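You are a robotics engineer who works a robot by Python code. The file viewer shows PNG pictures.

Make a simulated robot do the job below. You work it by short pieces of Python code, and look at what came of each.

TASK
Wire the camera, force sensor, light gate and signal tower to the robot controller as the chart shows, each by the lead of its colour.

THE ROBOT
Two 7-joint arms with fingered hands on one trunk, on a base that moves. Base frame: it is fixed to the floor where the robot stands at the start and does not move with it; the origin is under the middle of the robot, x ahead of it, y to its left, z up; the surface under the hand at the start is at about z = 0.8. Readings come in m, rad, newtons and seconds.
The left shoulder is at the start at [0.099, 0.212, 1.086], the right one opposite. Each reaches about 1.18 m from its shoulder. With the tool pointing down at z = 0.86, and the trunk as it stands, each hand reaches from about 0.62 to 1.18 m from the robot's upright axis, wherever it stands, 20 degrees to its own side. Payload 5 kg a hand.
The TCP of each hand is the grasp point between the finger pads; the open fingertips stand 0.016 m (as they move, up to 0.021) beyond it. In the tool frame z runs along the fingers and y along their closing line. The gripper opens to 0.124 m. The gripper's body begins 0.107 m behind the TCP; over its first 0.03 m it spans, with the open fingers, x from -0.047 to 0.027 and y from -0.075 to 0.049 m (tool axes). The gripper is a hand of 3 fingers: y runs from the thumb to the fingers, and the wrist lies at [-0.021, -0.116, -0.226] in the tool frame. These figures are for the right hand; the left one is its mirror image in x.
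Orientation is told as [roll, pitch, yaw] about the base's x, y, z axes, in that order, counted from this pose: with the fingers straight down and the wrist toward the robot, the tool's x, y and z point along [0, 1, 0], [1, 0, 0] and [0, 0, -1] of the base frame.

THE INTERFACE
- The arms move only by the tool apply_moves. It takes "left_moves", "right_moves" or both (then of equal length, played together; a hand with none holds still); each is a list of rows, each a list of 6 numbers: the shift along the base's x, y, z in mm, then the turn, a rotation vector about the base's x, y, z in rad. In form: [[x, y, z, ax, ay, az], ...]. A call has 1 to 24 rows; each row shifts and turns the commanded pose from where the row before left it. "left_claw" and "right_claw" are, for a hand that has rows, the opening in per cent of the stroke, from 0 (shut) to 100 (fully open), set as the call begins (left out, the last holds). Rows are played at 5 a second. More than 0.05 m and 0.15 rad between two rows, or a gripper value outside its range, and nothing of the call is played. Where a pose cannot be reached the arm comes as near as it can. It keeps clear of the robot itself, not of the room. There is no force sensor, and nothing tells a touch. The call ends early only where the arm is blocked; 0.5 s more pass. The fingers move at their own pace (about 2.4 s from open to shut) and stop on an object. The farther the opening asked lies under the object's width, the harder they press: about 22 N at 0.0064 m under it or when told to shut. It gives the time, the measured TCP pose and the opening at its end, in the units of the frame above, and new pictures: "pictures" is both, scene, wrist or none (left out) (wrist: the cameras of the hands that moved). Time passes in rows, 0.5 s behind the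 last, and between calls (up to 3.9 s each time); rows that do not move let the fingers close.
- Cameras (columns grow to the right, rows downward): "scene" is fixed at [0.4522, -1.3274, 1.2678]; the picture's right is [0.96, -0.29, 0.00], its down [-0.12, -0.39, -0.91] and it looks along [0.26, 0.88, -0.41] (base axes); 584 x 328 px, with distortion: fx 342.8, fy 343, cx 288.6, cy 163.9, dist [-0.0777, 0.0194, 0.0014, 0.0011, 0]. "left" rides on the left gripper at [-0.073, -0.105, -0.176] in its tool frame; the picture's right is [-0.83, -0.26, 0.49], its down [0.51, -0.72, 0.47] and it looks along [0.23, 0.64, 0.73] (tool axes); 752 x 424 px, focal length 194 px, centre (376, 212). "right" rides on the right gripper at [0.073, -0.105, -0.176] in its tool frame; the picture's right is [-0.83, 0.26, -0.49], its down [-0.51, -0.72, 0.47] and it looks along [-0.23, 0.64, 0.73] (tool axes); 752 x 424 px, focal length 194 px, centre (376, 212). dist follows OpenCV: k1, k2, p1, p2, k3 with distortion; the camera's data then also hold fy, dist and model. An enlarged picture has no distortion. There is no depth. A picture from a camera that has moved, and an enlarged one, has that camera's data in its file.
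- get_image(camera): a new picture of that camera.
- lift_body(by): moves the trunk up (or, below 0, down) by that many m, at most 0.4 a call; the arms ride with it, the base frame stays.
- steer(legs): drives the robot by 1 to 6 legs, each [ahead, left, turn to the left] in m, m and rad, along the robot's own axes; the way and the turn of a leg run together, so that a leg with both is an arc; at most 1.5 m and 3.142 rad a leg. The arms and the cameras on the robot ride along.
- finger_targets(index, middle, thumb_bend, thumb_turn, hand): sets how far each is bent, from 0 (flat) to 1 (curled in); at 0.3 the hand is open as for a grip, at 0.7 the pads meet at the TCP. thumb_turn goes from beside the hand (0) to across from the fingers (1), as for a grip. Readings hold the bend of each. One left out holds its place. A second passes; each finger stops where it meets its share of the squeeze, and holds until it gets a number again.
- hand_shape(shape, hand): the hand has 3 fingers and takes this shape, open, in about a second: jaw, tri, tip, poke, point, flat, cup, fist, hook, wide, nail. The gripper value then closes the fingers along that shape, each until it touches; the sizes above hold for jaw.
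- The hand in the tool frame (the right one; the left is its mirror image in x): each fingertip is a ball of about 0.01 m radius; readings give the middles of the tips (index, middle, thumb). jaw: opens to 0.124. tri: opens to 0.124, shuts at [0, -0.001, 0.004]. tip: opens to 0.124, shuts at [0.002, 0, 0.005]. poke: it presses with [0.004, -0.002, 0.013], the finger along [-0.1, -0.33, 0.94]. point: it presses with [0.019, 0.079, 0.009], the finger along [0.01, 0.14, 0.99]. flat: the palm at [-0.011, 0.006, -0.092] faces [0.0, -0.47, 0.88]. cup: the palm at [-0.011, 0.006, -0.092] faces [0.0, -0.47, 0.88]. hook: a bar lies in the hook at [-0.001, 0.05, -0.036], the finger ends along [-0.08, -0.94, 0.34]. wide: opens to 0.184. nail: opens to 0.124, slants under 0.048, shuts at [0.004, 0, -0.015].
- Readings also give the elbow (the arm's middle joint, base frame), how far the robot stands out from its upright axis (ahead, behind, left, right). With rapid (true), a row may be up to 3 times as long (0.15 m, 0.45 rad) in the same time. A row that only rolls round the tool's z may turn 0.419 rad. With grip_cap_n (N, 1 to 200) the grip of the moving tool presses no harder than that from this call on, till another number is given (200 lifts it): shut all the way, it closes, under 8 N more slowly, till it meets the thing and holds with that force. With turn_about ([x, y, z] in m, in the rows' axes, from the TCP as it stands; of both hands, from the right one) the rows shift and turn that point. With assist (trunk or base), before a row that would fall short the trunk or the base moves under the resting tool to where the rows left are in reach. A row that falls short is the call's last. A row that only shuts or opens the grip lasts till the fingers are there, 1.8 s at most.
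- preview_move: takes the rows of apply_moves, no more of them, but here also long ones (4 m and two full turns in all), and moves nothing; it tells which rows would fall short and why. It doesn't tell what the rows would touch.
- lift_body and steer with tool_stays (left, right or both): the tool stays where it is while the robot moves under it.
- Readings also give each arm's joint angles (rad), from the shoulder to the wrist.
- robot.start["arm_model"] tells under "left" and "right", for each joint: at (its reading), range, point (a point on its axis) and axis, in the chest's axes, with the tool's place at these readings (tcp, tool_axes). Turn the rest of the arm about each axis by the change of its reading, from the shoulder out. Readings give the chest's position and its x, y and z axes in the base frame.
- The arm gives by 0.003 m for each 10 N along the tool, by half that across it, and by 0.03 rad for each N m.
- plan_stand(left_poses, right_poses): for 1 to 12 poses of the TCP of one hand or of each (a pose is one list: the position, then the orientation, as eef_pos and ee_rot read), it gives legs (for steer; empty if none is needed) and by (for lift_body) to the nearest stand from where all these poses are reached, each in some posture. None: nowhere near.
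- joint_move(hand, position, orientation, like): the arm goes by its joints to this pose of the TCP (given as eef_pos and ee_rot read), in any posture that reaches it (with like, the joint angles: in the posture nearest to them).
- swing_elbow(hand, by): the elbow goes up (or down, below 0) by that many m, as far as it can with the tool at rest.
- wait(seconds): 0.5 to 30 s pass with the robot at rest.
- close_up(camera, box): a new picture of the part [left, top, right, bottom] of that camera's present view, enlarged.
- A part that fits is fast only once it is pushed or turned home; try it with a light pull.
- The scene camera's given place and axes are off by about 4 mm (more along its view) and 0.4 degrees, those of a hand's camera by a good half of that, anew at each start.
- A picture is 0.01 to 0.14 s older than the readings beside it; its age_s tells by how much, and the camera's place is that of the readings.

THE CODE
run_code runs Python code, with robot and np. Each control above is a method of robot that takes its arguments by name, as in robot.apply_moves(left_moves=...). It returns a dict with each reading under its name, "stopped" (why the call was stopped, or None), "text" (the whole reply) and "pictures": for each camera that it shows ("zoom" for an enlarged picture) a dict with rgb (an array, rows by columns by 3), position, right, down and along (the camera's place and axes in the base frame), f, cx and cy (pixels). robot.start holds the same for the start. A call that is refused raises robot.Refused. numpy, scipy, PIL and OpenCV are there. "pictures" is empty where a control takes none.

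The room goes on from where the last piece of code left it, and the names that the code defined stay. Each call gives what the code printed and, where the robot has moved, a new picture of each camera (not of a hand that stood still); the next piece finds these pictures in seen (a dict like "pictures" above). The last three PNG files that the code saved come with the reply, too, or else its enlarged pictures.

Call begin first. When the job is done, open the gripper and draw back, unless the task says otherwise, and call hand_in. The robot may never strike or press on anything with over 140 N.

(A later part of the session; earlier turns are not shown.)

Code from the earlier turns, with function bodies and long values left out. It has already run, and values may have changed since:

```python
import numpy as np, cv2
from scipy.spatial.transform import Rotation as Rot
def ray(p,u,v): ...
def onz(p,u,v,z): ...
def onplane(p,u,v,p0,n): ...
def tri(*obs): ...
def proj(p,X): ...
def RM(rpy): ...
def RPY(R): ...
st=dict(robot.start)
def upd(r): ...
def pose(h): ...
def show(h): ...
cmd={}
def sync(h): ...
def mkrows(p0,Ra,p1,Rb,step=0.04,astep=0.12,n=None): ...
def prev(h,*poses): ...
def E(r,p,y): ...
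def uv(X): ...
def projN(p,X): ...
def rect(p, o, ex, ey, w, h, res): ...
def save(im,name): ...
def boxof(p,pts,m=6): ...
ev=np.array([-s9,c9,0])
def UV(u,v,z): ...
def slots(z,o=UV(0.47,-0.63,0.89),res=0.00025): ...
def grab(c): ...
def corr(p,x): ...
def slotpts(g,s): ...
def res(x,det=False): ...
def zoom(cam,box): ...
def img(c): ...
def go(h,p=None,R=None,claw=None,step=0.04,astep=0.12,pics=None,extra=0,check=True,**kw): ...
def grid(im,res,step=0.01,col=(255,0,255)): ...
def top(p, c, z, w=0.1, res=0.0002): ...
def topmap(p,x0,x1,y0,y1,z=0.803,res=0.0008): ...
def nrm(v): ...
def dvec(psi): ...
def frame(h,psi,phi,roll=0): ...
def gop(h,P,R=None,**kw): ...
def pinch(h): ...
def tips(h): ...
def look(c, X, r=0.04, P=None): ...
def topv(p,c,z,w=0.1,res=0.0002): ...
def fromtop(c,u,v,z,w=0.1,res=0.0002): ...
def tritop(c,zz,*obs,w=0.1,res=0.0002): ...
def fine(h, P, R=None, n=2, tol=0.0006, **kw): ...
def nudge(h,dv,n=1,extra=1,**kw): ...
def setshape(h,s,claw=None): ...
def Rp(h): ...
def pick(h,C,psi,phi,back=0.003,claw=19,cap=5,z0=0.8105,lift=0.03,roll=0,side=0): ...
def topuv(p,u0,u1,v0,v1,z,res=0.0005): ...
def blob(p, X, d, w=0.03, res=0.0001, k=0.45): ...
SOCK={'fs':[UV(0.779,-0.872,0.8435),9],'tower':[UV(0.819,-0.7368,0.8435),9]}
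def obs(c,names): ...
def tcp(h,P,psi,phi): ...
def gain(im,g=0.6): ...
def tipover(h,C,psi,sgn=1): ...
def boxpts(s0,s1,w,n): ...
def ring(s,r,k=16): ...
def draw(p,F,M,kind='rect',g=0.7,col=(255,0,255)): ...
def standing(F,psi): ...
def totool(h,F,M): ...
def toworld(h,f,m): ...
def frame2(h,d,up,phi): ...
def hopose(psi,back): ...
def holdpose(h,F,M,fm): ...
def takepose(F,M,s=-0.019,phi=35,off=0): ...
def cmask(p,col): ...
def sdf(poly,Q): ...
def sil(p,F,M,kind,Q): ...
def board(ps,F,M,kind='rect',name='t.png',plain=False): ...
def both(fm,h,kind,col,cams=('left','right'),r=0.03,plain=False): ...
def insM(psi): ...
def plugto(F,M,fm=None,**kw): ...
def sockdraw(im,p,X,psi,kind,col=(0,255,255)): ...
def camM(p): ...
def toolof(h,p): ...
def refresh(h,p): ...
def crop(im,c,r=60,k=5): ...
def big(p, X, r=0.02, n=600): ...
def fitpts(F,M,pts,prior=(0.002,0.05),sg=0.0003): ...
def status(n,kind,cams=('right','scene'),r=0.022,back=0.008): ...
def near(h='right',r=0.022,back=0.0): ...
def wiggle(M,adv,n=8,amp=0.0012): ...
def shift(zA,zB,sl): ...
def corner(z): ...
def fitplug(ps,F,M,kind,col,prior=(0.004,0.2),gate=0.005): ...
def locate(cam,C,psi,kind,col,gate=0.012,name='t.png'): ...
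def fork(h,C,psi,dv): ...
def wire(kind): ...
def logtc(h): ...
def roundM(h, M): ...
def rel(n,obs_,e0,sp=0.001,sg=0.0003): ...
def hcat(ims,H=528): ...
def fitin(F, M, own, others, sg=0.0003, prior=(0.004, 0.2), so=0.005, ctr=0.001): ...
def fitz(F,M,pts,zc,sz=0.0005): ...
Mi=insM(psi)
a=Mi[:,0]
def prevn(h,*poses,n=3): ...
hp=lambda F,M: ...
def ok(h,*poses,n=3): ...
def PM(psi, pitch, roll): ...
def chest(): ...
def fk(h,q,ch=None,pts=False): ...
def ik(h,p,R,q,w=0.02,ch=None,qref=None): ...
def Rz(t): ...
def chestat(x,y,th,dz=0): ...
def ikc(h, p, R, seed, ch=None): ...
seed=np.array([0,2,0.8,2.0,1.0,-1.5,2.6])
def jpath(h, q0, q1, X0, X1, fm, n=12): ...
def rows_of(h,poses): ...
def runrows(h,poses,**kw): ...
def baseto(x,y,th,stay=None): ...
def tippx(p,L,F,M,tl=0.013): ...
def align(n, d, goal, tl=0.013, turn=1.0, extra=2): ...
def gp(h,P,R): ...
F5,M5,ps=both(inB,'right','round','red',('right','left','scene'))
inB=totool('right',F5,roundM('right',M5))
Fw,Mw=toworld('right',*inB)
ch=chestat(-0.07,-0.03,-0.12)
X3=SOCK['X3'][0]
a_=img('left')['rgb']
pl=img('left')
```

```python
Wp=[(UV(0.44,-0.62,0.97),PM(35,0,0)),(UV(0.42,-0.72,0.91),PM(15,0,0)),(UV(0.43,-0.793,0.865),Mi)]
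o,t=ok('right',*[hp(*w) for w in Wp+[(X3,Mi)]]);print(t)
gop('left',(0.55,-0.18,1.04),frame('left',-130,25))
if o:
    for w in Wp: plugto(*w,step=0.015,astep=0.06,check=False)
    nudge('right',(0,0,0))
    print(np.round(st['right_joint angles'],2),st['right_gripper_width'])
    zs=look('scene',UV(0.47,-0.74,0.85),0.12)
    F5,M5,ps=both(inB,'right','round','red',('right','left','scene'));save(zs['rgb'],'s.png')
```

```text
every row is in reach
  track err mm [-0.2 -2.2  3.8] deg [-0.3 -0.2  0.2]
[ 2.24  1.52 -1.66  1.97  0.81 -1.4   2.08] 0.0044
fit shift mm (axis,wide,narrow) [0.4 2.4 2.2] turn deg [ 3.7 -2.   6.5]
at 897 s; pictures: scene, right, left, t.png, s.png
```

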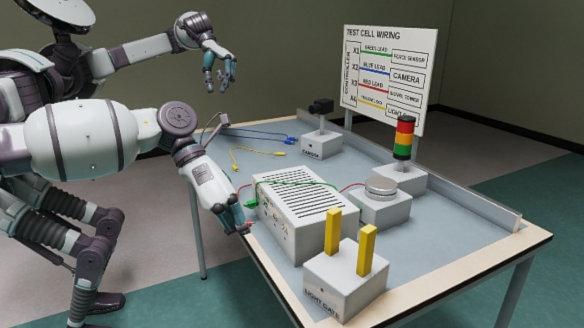

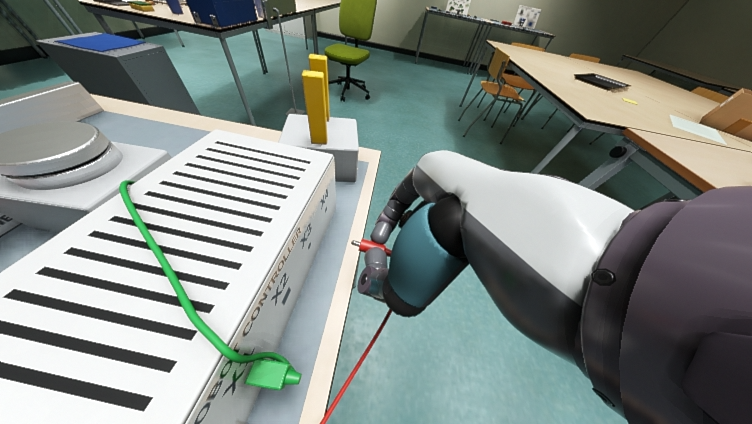

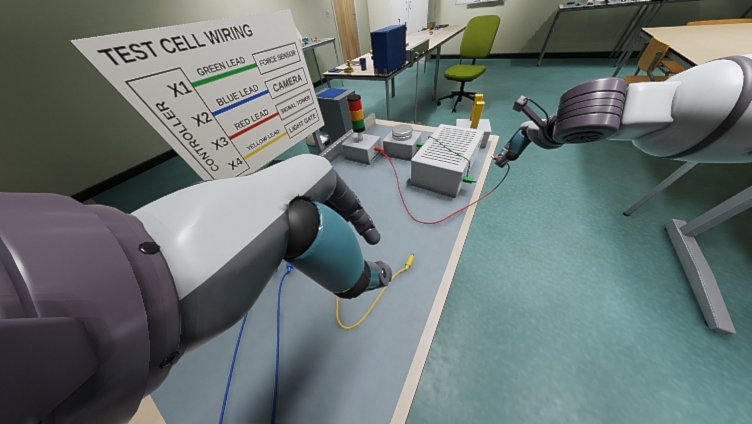

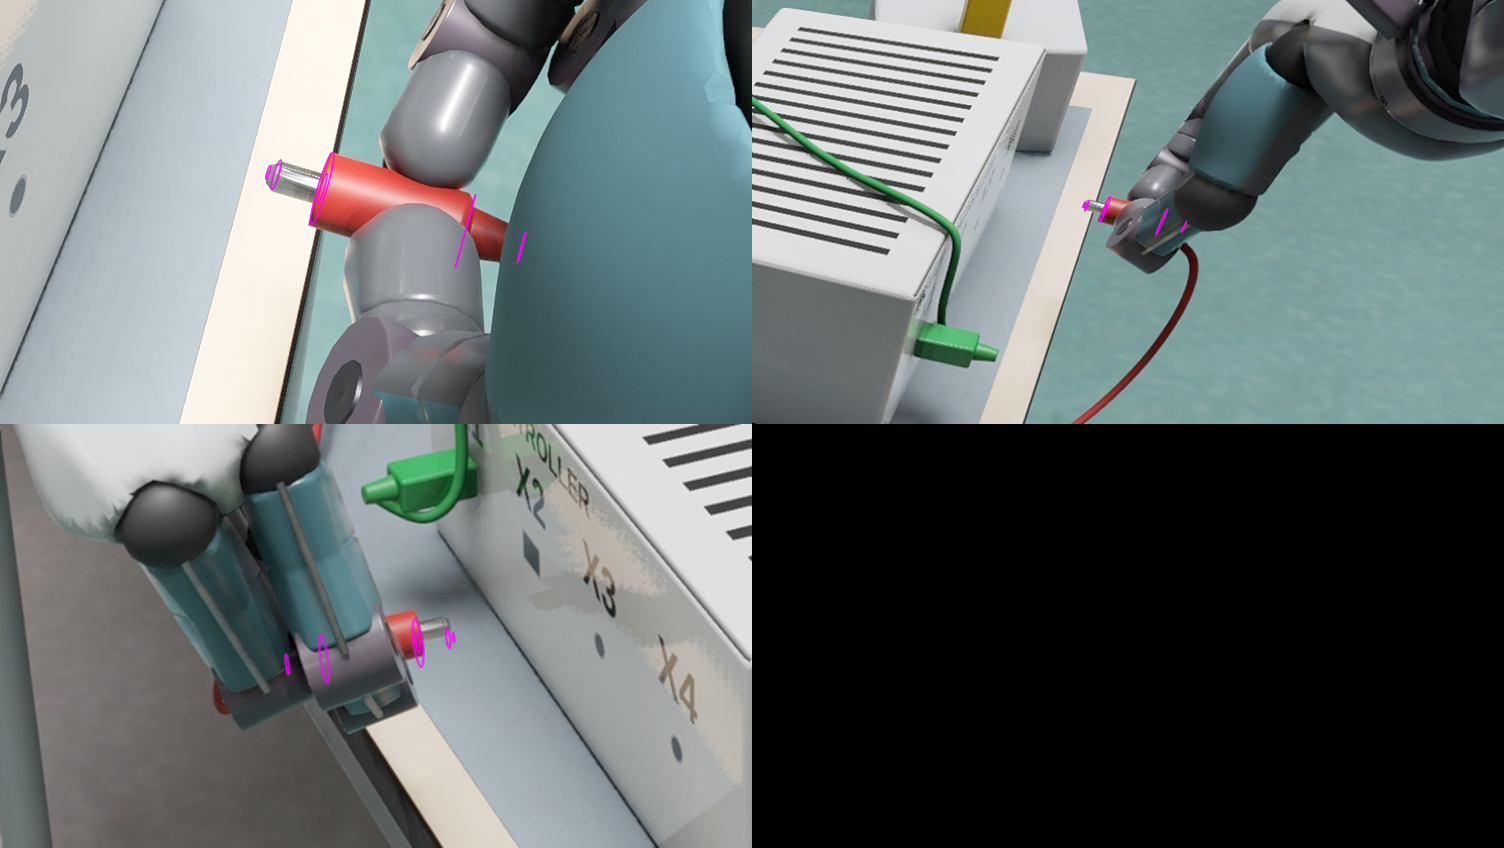

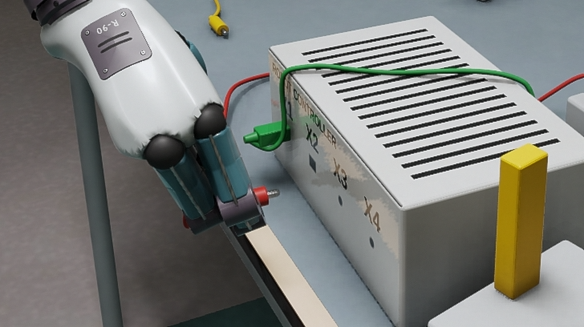

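```python
inB=totool('right',F5,roundM('right',M5))
plugto(X3-0.018*a,Mi,step=0.01,astep=0.05,extra=2)
ps,bp,e=status('X3','round',('right','scene','left'))
```

```text
tip-socket mm (along,right,down) [-8.3  0.1 -0.8] turn deg [-0.1  0.3  0.2] w 0.0044
at 898 s; pictures: scene, right, t.png
```

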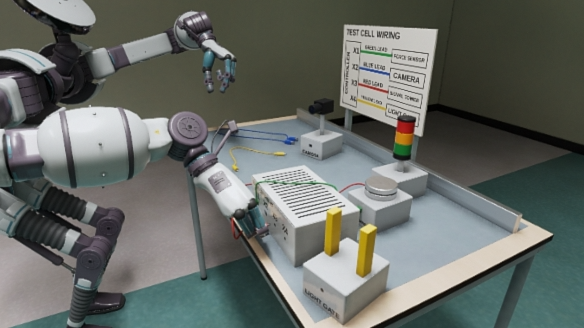

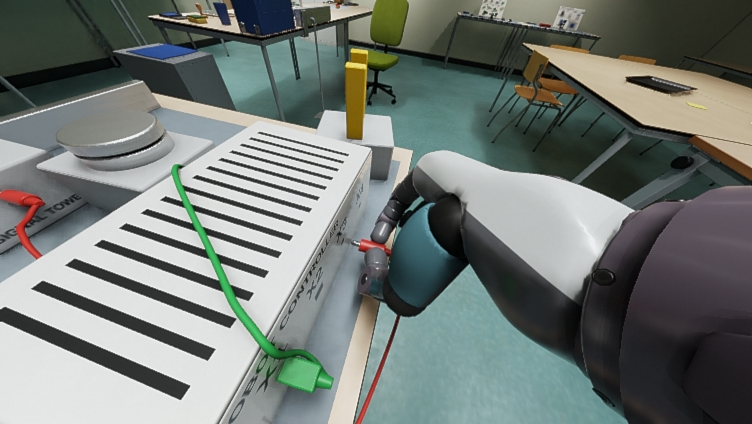

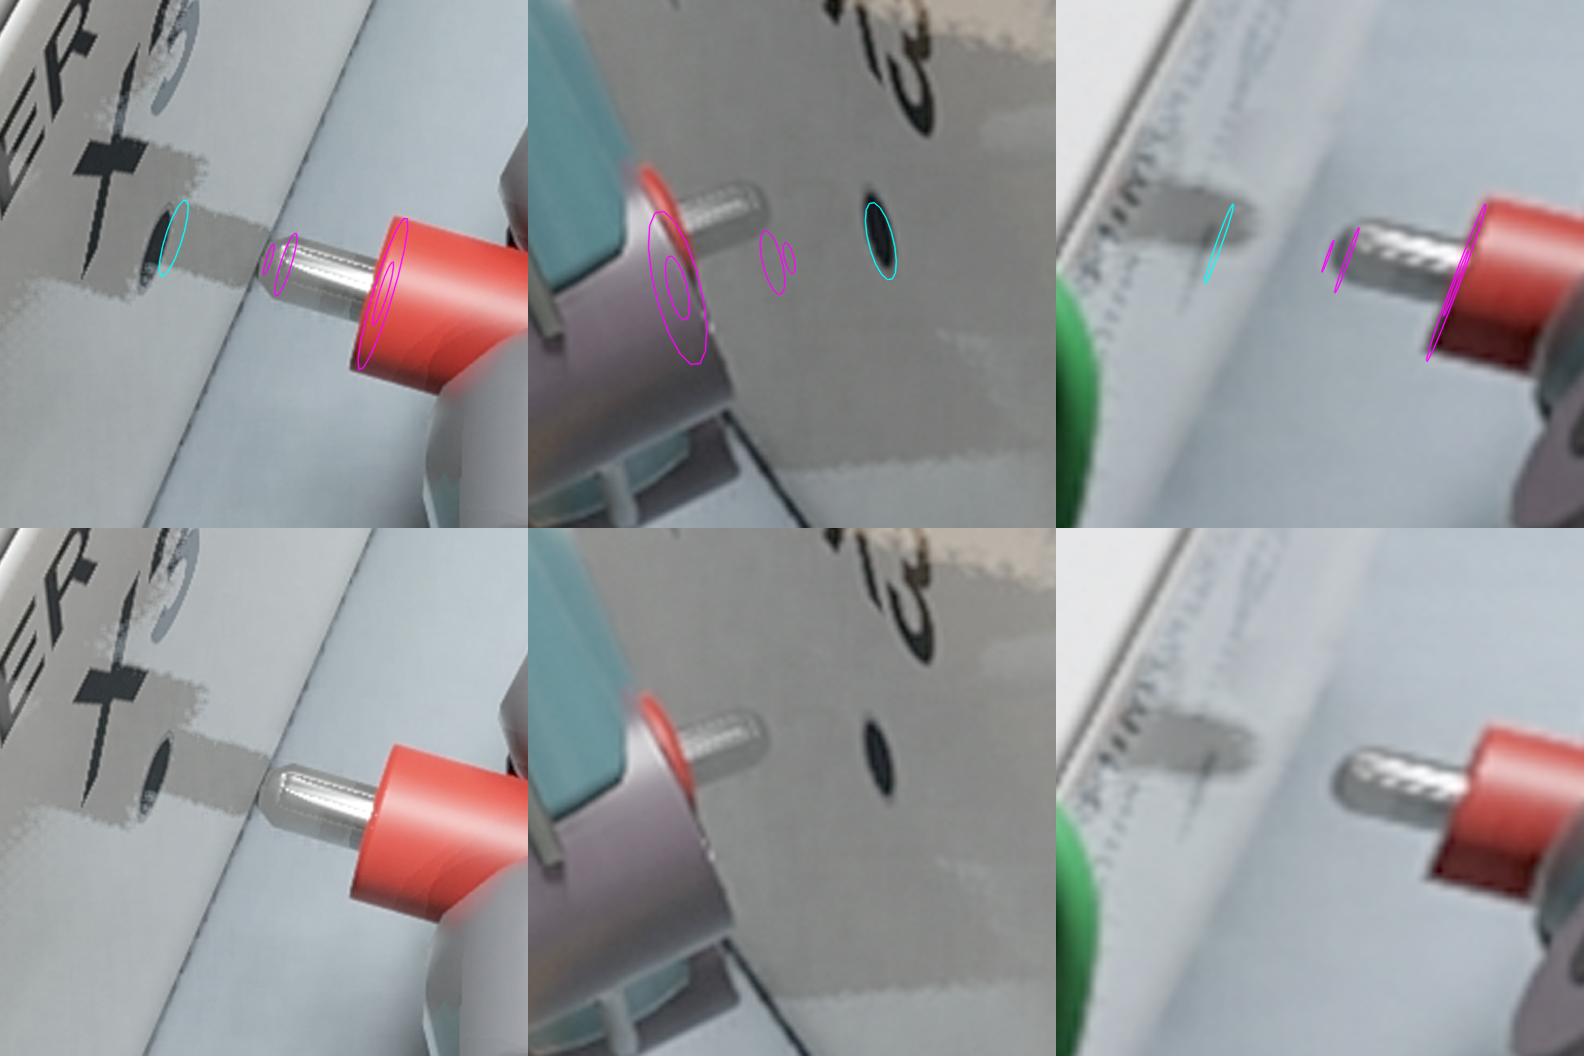

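```python
d=rel('X3',[(bp[0],(158,248),(260,264)),(bp[1],(351,231),(241,204))],e,sp=0.004)
def turnerr(obs_,Fw,Mw,n):
    # obs: (picture, pixel a (rear), pixel b (front)) on lines along the plug's axis
    N=[]
    for p,a_,b_ in obs_:
        N.append(nrm(np.cross(ray(p,*a_)[1],ray(p,*b_)[1])))
    A=np.vstack([np.array(N)/0.03,Mw[:,1:].T/0.15]);v=np.linalg.svd(A)[2][-1];v*=np.sign(v@Mw[:,0])
    Mi=insM(SOCK[n][1]);print('axis (right,down) deg',np.degrees((v@Mi)[1:]).round(1));return v
Fw,Mw=toworld('right',*inB)
v=turnerr([(bp[0],(528,250),(394,217)),(bp[0],(440,395),(351,370)),(bp[0],(372,293),(260,264)),(bp[1],(162,225),(241,204)),(bp[2],(404,276),(278,253))],Fw,Mw,'X3')
```

```text
pictures only [-9.4 -1.3 -4.5] with model [-9.4 -1.3 -4.5]
axis (right,down) deg [-1.3  0.7]
at 898 s; pictures: none, as the robot has not moved
```

```python
def setin(n,d,v,tl):
    global inB
    X,psi=SOCK[n];Mi=insM(psi);Fw,Mw=toworld('right',*inB)
    w=nrm(Mw[:,1]-v*(v@Mw[:,1]));M=np.array([v,w,np.cross(v,w)]).T;F=X+Mi@d-tl*v
    inB=totool('right',F,M);print('tips in plug frame',((tips('right')[[0,2]]-F)@M*1000).round(1).tolist())
setin('X3',d,v,0.010)
align('X3',d,(-2.5,0,0),tl=0.010)
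ps,bp,e=status('X3','round',('right','scene','left'))
```

```text
tips in plug frame [[-16.2, 12.3, -3.1], [-17.2, -15.1, -4.9]]
tip-socket mm (along,right,down) [-2.   0.9 -0.4] turn deg [ 0.3 -0.3 -0.3] w 0.0044
at 899 s; pictures: scene, right, t.png
```

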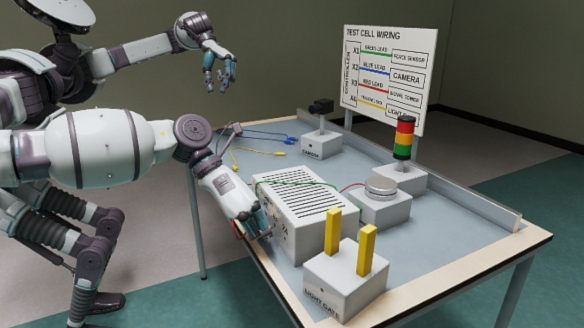

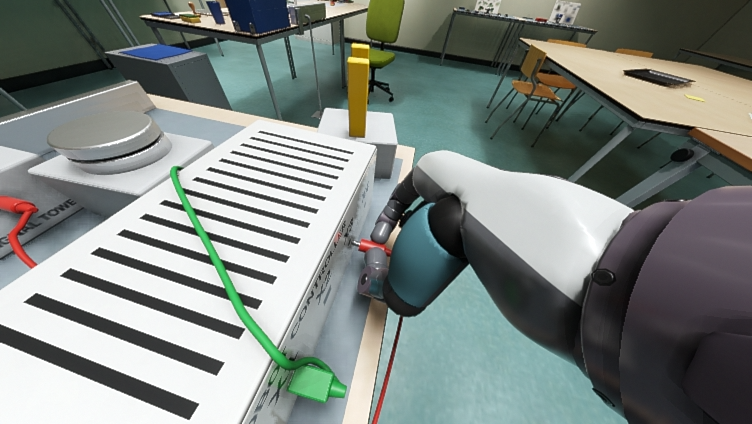

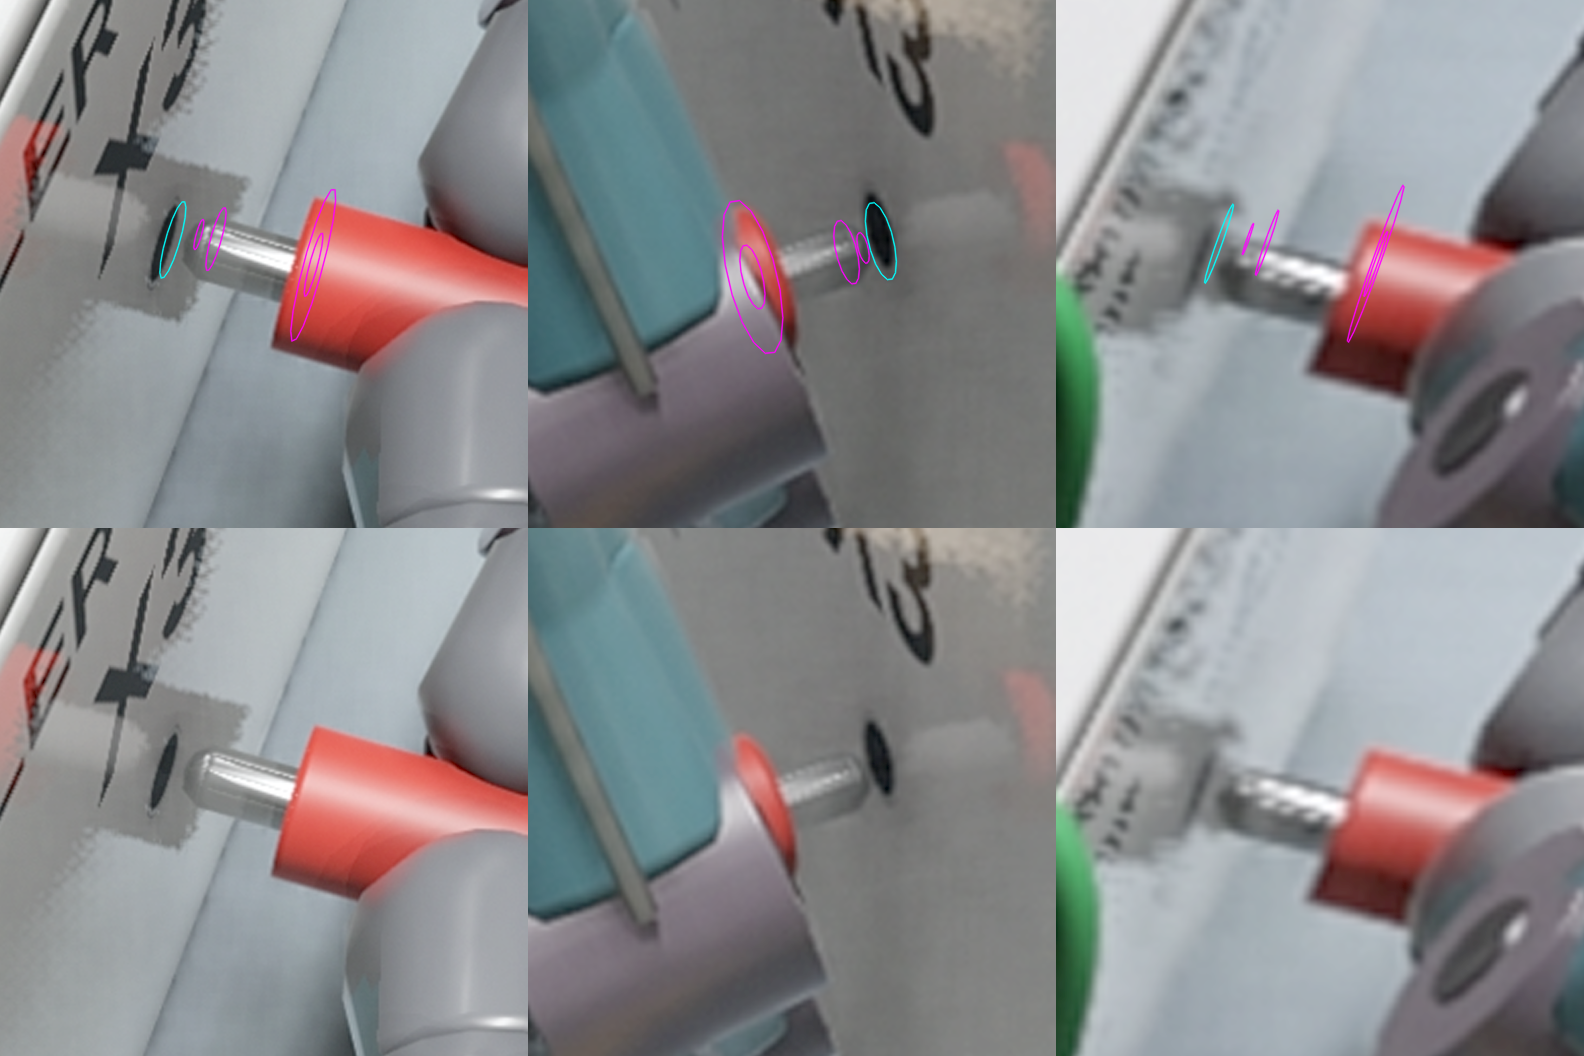

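```python
d=rel('X3',[(bp[0],(165,243),(185,246)),(bp[1],(351,231),(340,249))],e,sp=0.004)
nudge('right',Mi@np.array([0,-d[1],-d[2]]),extra=2)
nudge('right',0.007*a,n=5,extra=2)
ps,bp,e=status('X3','round',('right','scene','left'));print((cmd['right'][0]-pose('right')[0])@Mi*1000)
```

```text
pictures only [-1.4  0.8  0.9] with model [-1.4  0.8  0.9]
tip-socket mm (along,right,down) [ 2.5 -0.2 -2.1] turn deg [ 0.3 -0.3 -0.2] w 0.0049
[ 2.3864 -0.6663  1.9315]
at 902 s; pictures: scene, right, t.png
```

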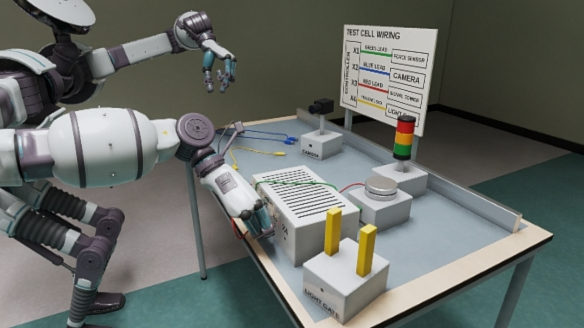

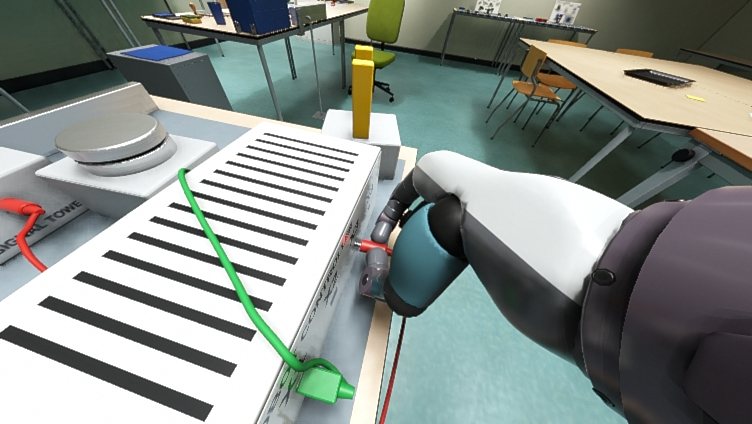

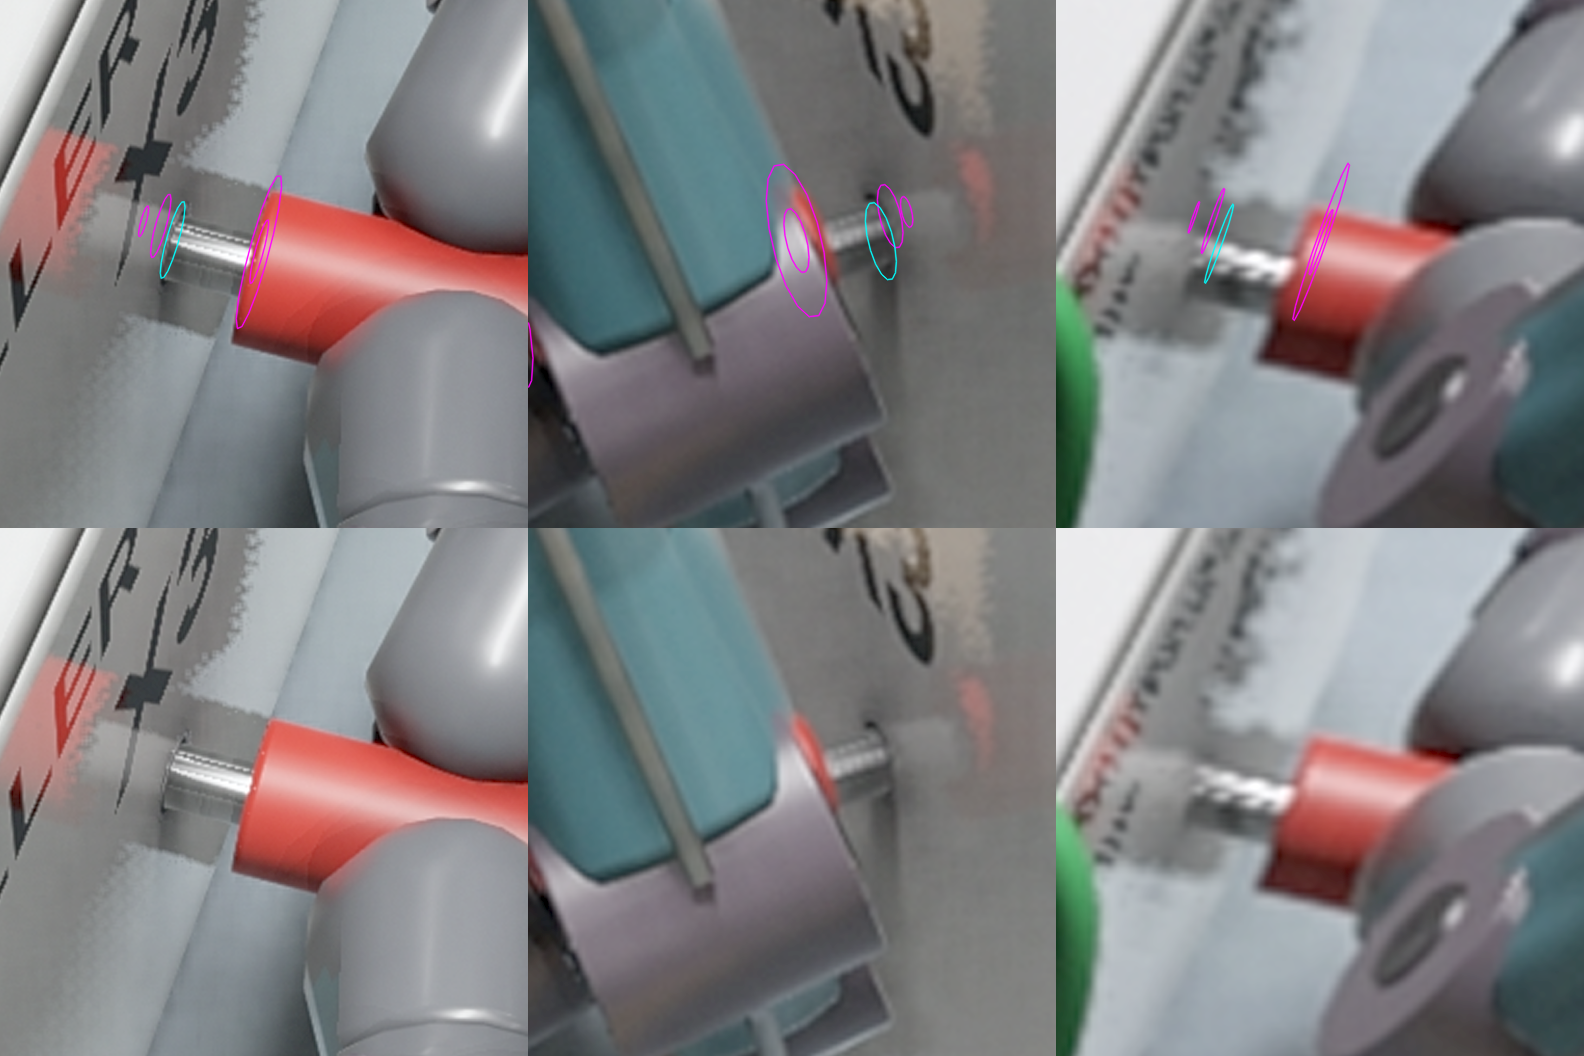

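```python
nudge('right',Mi@np.array([0.007,0,0.001]),n=6,extra=2,right_claw=0,grip_cap_n=20)
ps,bp,e=status('X3','round',('right','scene','left'));print((cmd['right'][0]-pose('right')[0])@Mi*1000)
```

```text
tip-socket mm (along,right,down) [ 8.  -0.4 -0.3] turn deg [ 0.3 -0.1 -0.2] w 0.0039
[ 3.8339 -0.4552  1.0985]
at 904 s; pictures: scene, right, t.png
```

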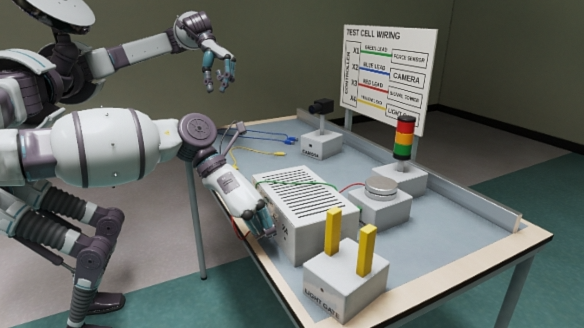

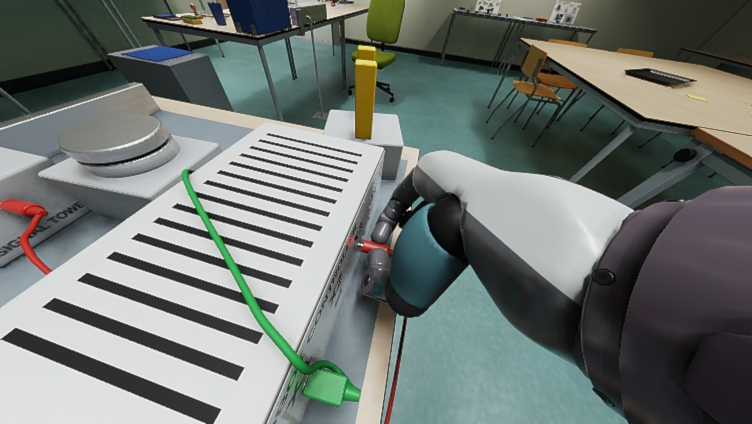

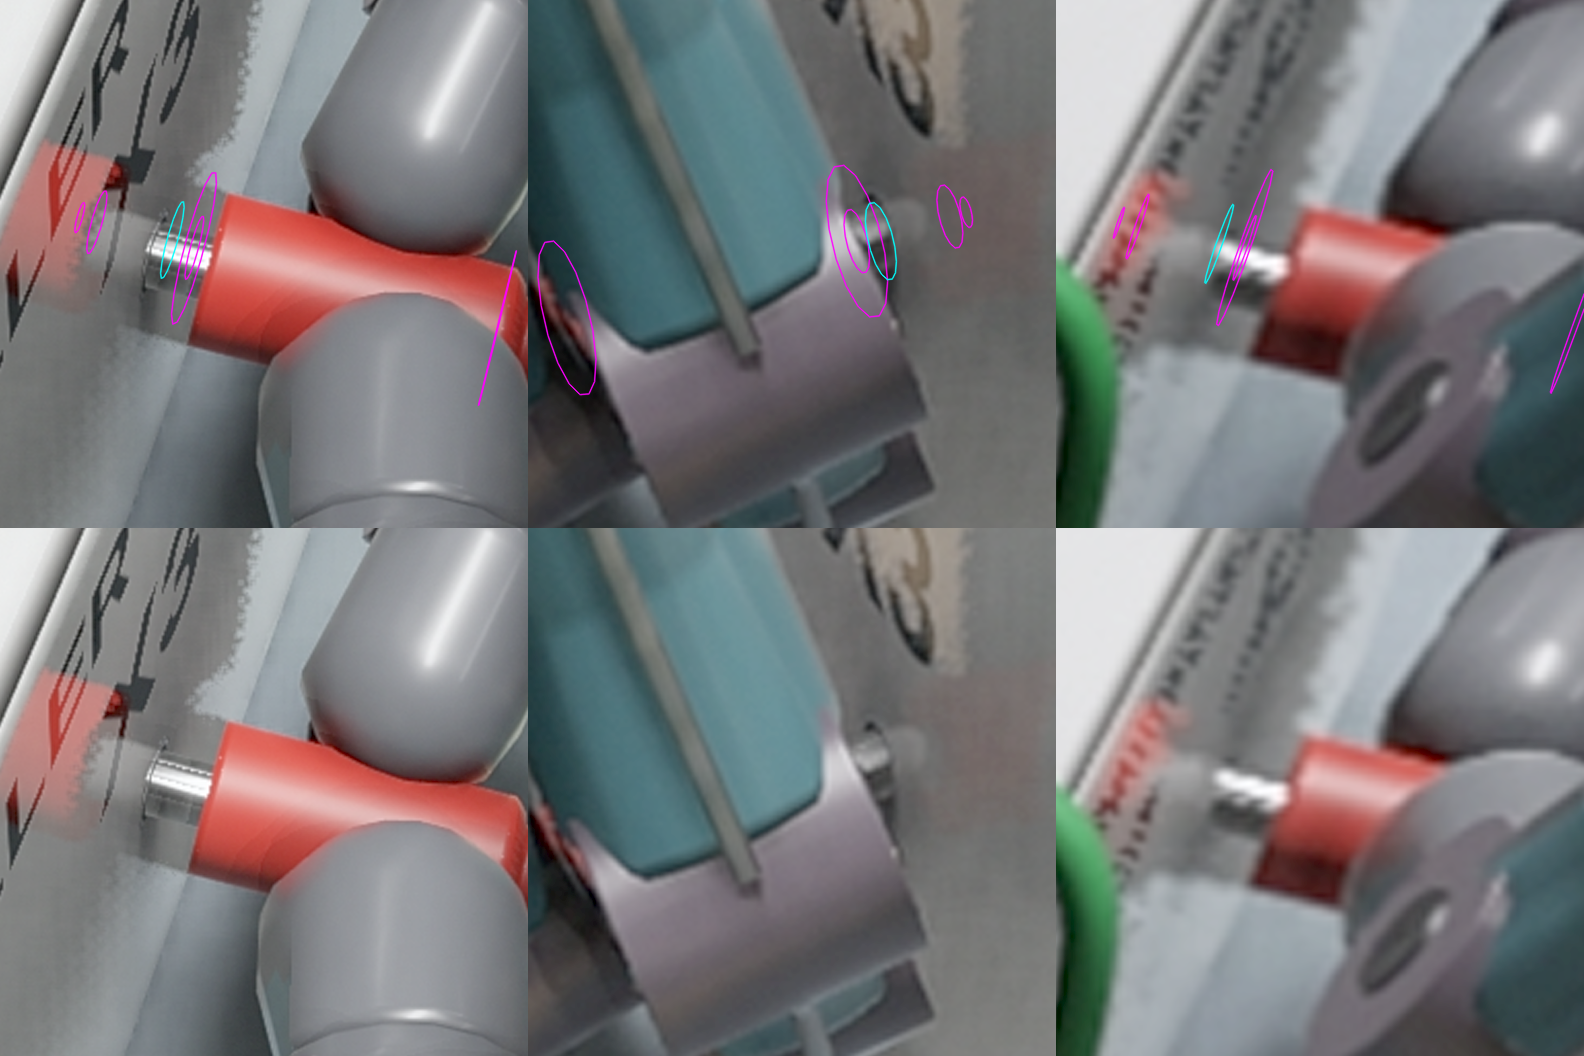

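```python
nudge('right',Mi@np.array([0.006,0,0.0005]),n=6,extra=2)
ps,bp,e=status('X3','round',('right','scene','left'));print((cmd['right'][0]-pose('right')[0])@Mi*1000)
```

```text
tip-socket mm (along,right,down) [10.9 -1.  -2.5] turn deg [ 0.3 -0.  -0.1] w 0.0044
[6.8993 0.1879 3.7389]
at 905 s; pictures: scene, right, t.png
```

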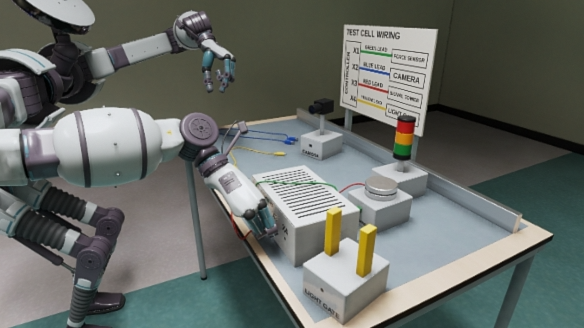

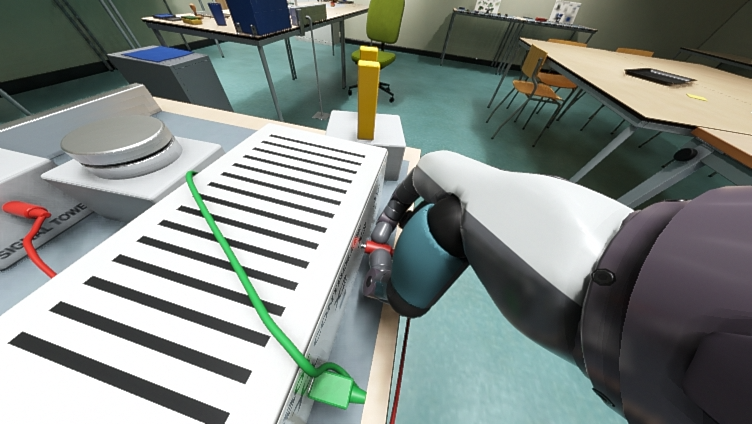

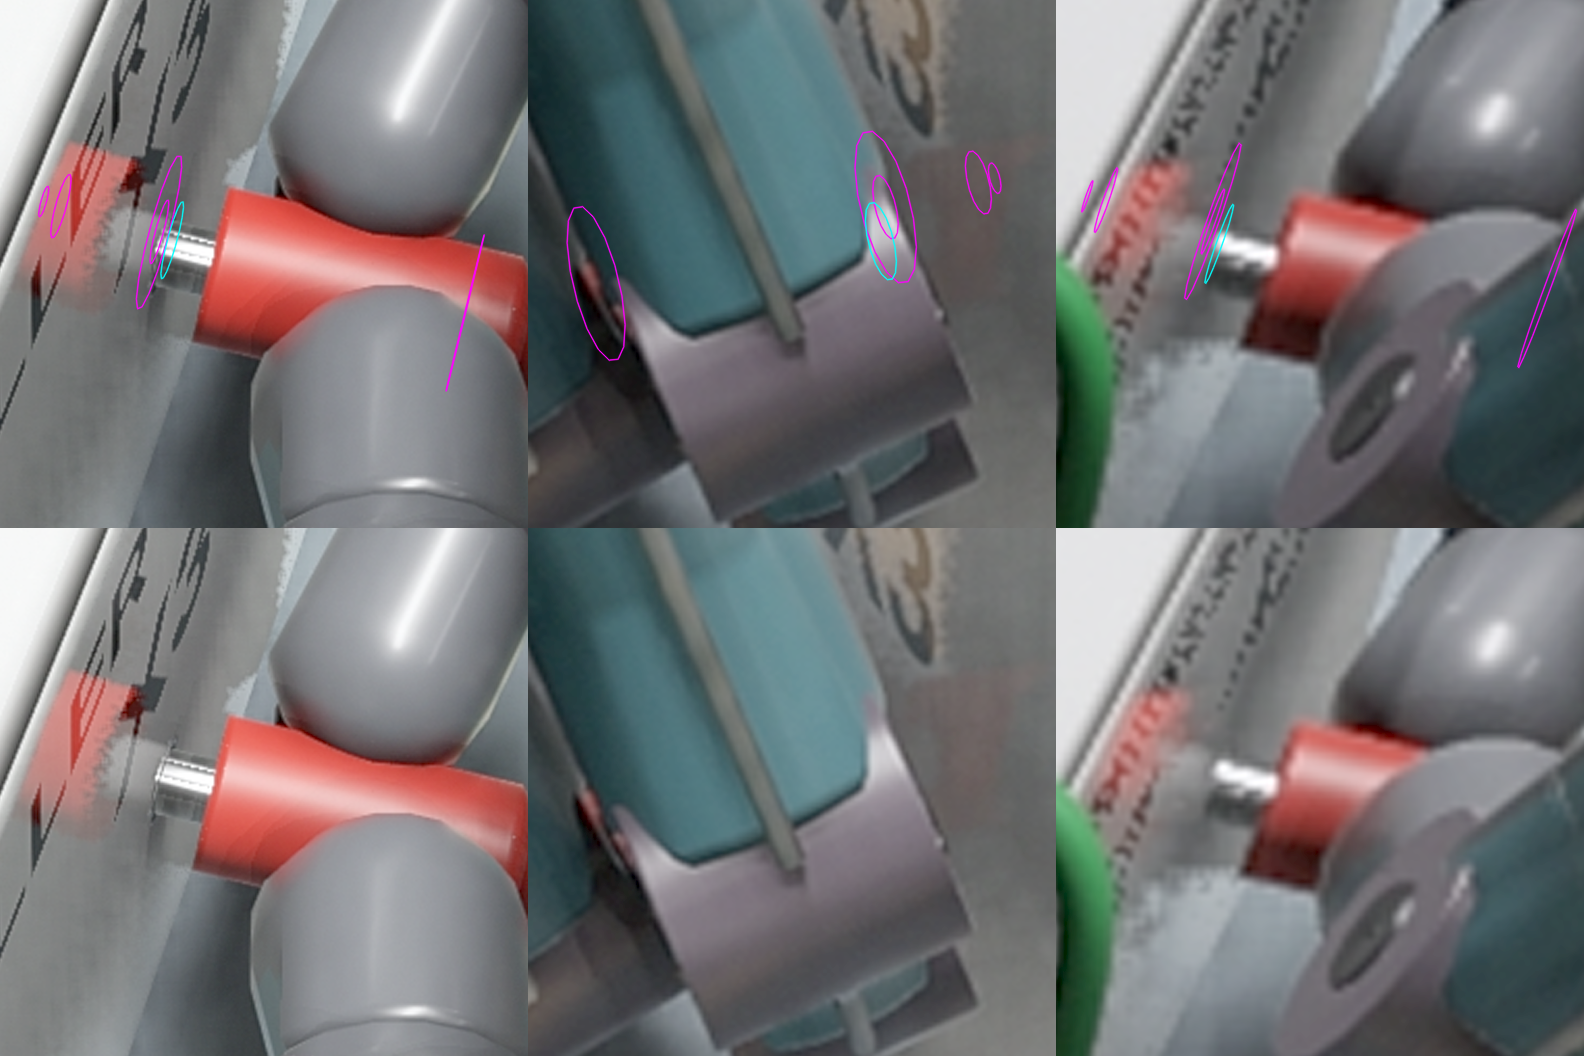

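```python
z0_=look('right',X3-0.01*a-0.02*ev,0.06);z1_=look('left',X3-0.01*a-0.02*ev,0.05);z2_=look('scene',X3-0.01*a-0.02*ev,0.05)
save(np.vstack([np.hstack([gain(z0_['rgb']),gain(z1_['rgb'])]),cv2.resize(gain(z2_['rgb']),(1504,845))]),'t.png')
print(((tips('right')-X3)@Mi*1000).round(1))
```

```text
[[-15.3  11.3  -5.6]
 [-56.1  -4.4 -50.2]
 [-21.2 -14.3  -6.2]]
at 905 s; pictures: t.png
```

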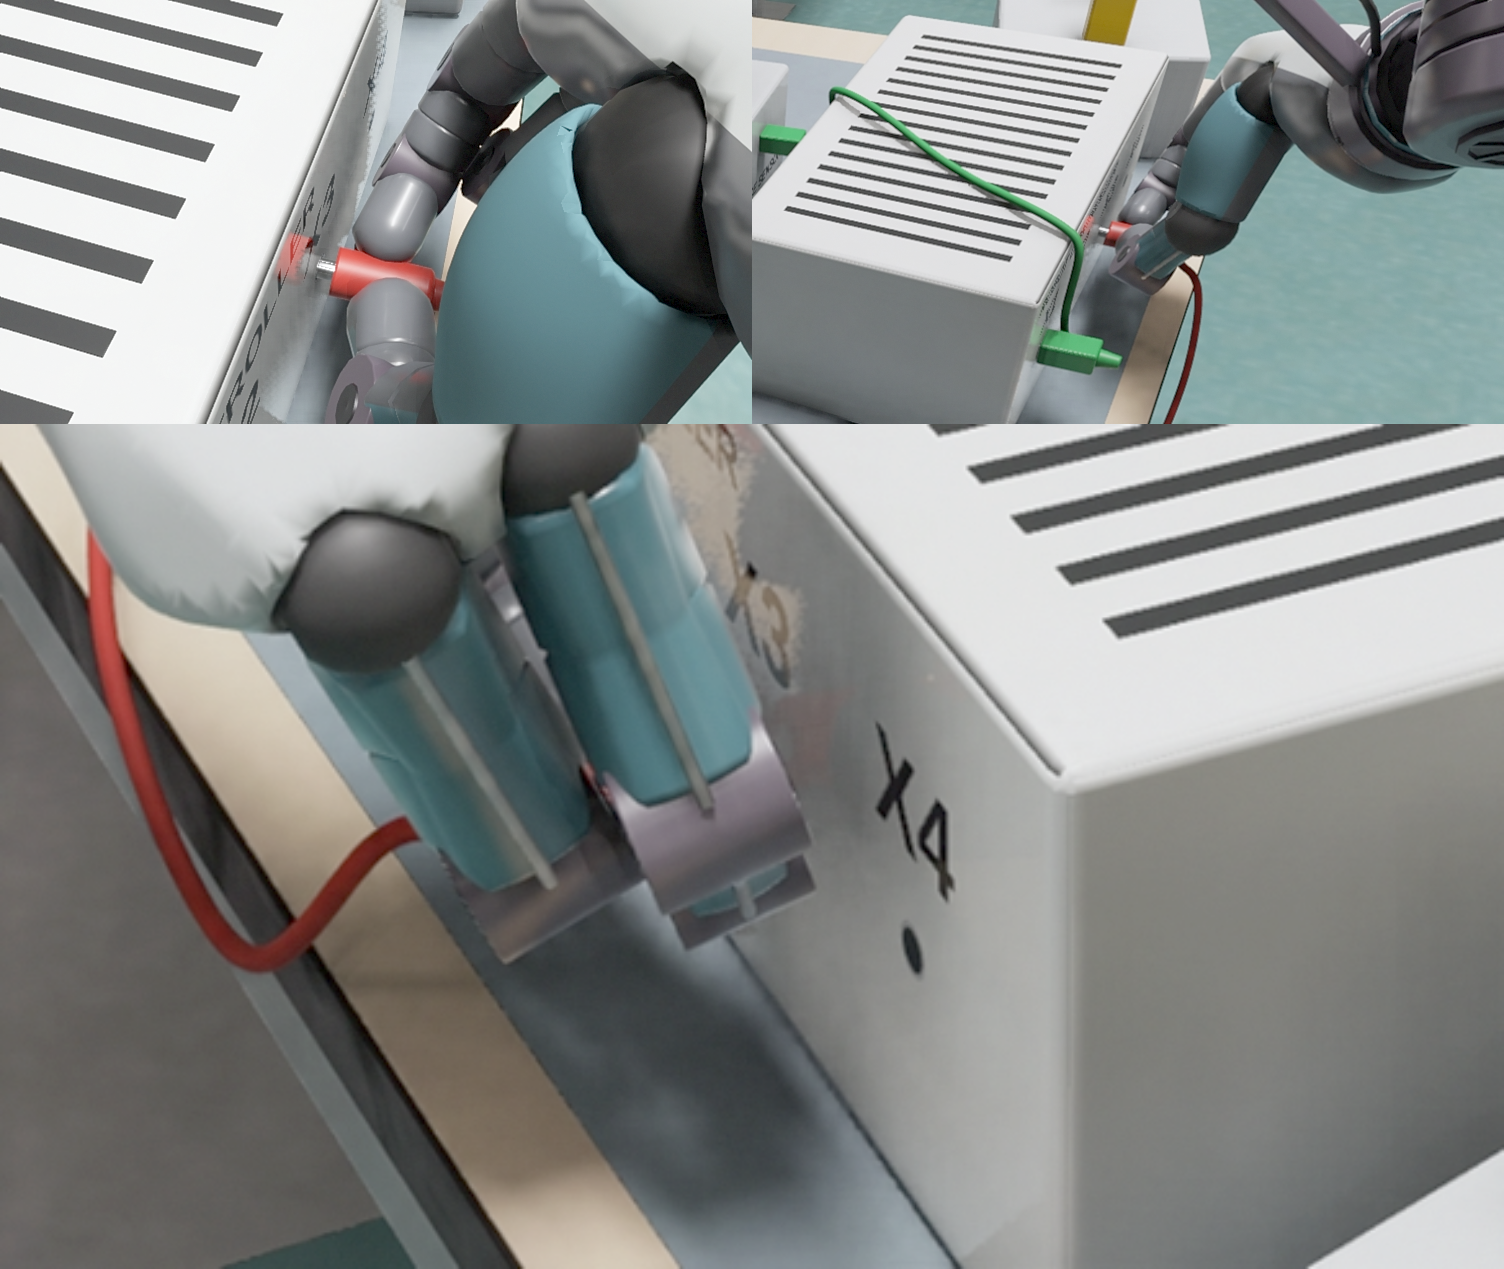

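```python
def turnabout(h,P,rv,sh=(0,0,0),n=4,extra=2,**kw):
    p,R=cmd[h];D=Rot.from_rotvec(np.radians(rv)).as_matrix()
    pn=P+D@(p-P)+np.array(sh);rows=mkrows(p,R,pn,D@R,n=n)+[[0.]*6]*extra
    upd(robot.apply_moves(**{h+'_moves':rows},**kw));cmd[h]=(pn,D@R)
turnabout('right',X3-0.010*a,(0,0,-5),sh=Mi@np.array([0,-0.0003,0.001]),n=5)
ps,bp,e=status('X3','round',('right','scene','left'));print((cmd['right'][0]-pose('right')[0])@Mi*1000,((tips('right')-X3)@Mi*1000).round(1))
```

```text
tip-socket mm (along,right,down) [11.1  1.5 -0.2] turn deg [ 0.3 -0.1  4.9] w 0.0044
[ 6.6966 -0.2292  2.4109] [[-16.1  11.5  -3.3]
 [-55.3  -7.7 -47.9]
 [-21.1 -15.2  -3.8]]
at 907 s; pictures: scene, right, t.png
```

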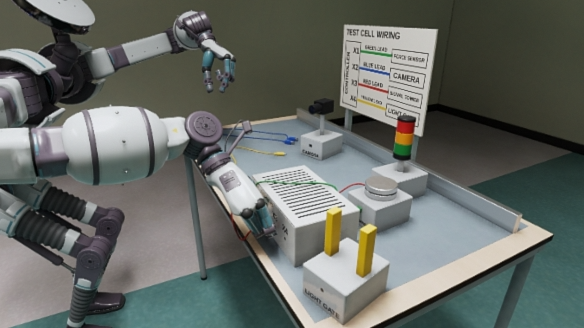

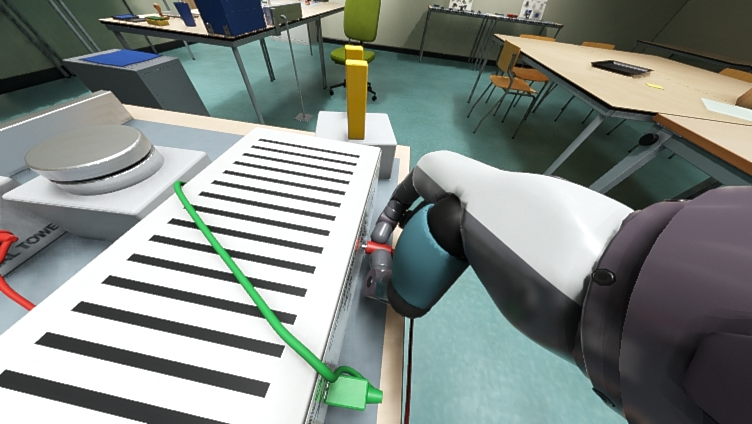

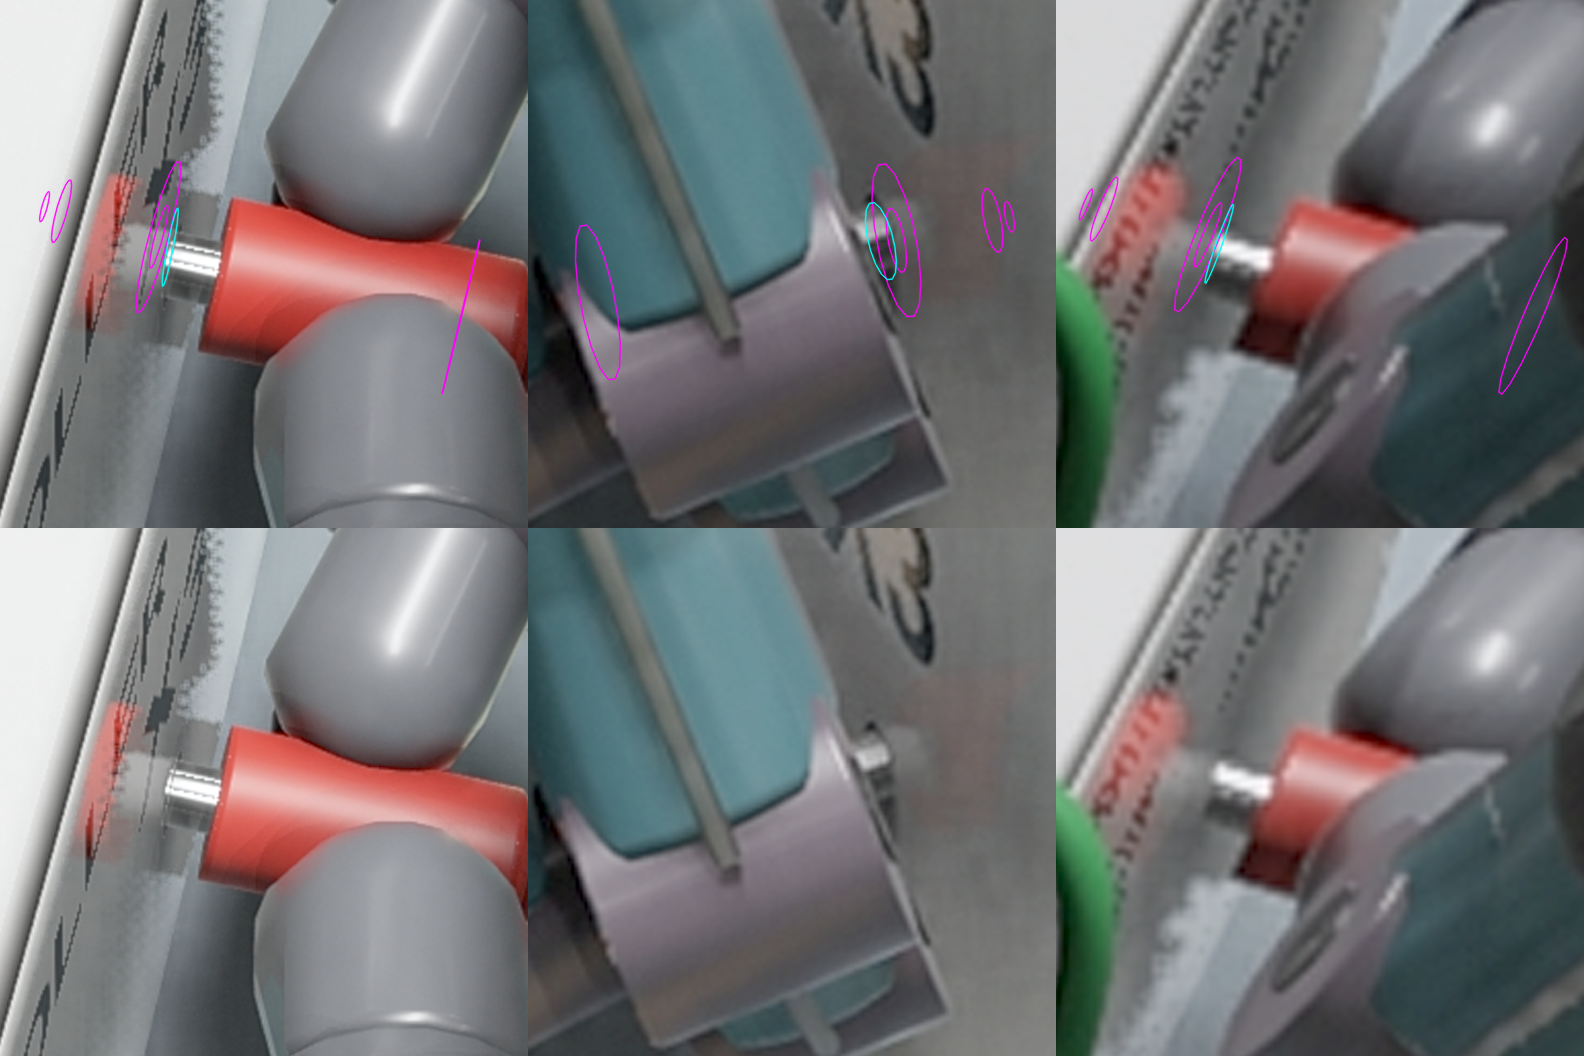

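```python
nudge('right',(0,0,0),extra=1,right_claw=0,grip_cap_n=25)
wiggle(Mi,0.0035,n=8,amp=0.0008)
ps,bp,e=status('X3','round',('right','scene','left'));print((cmd['right'][0]-pose('right')[0])@Mi*1000,((tips('right')-X3)@Mi*1000).round(1))
```

```text
tip-socket mm (along,right,down) [15.3  0.8 -1.5] turn deg [ 0.1 -0.   4.9] w 0.0038
[5.95   0.4512 3.6947] [[-11.9  10.8  -4.6]
 [-51.1  -8.5 -49.2]
 [-16.8 -15.9  -5.1]]
at 910 s; pictures: scene, right, t.png
```

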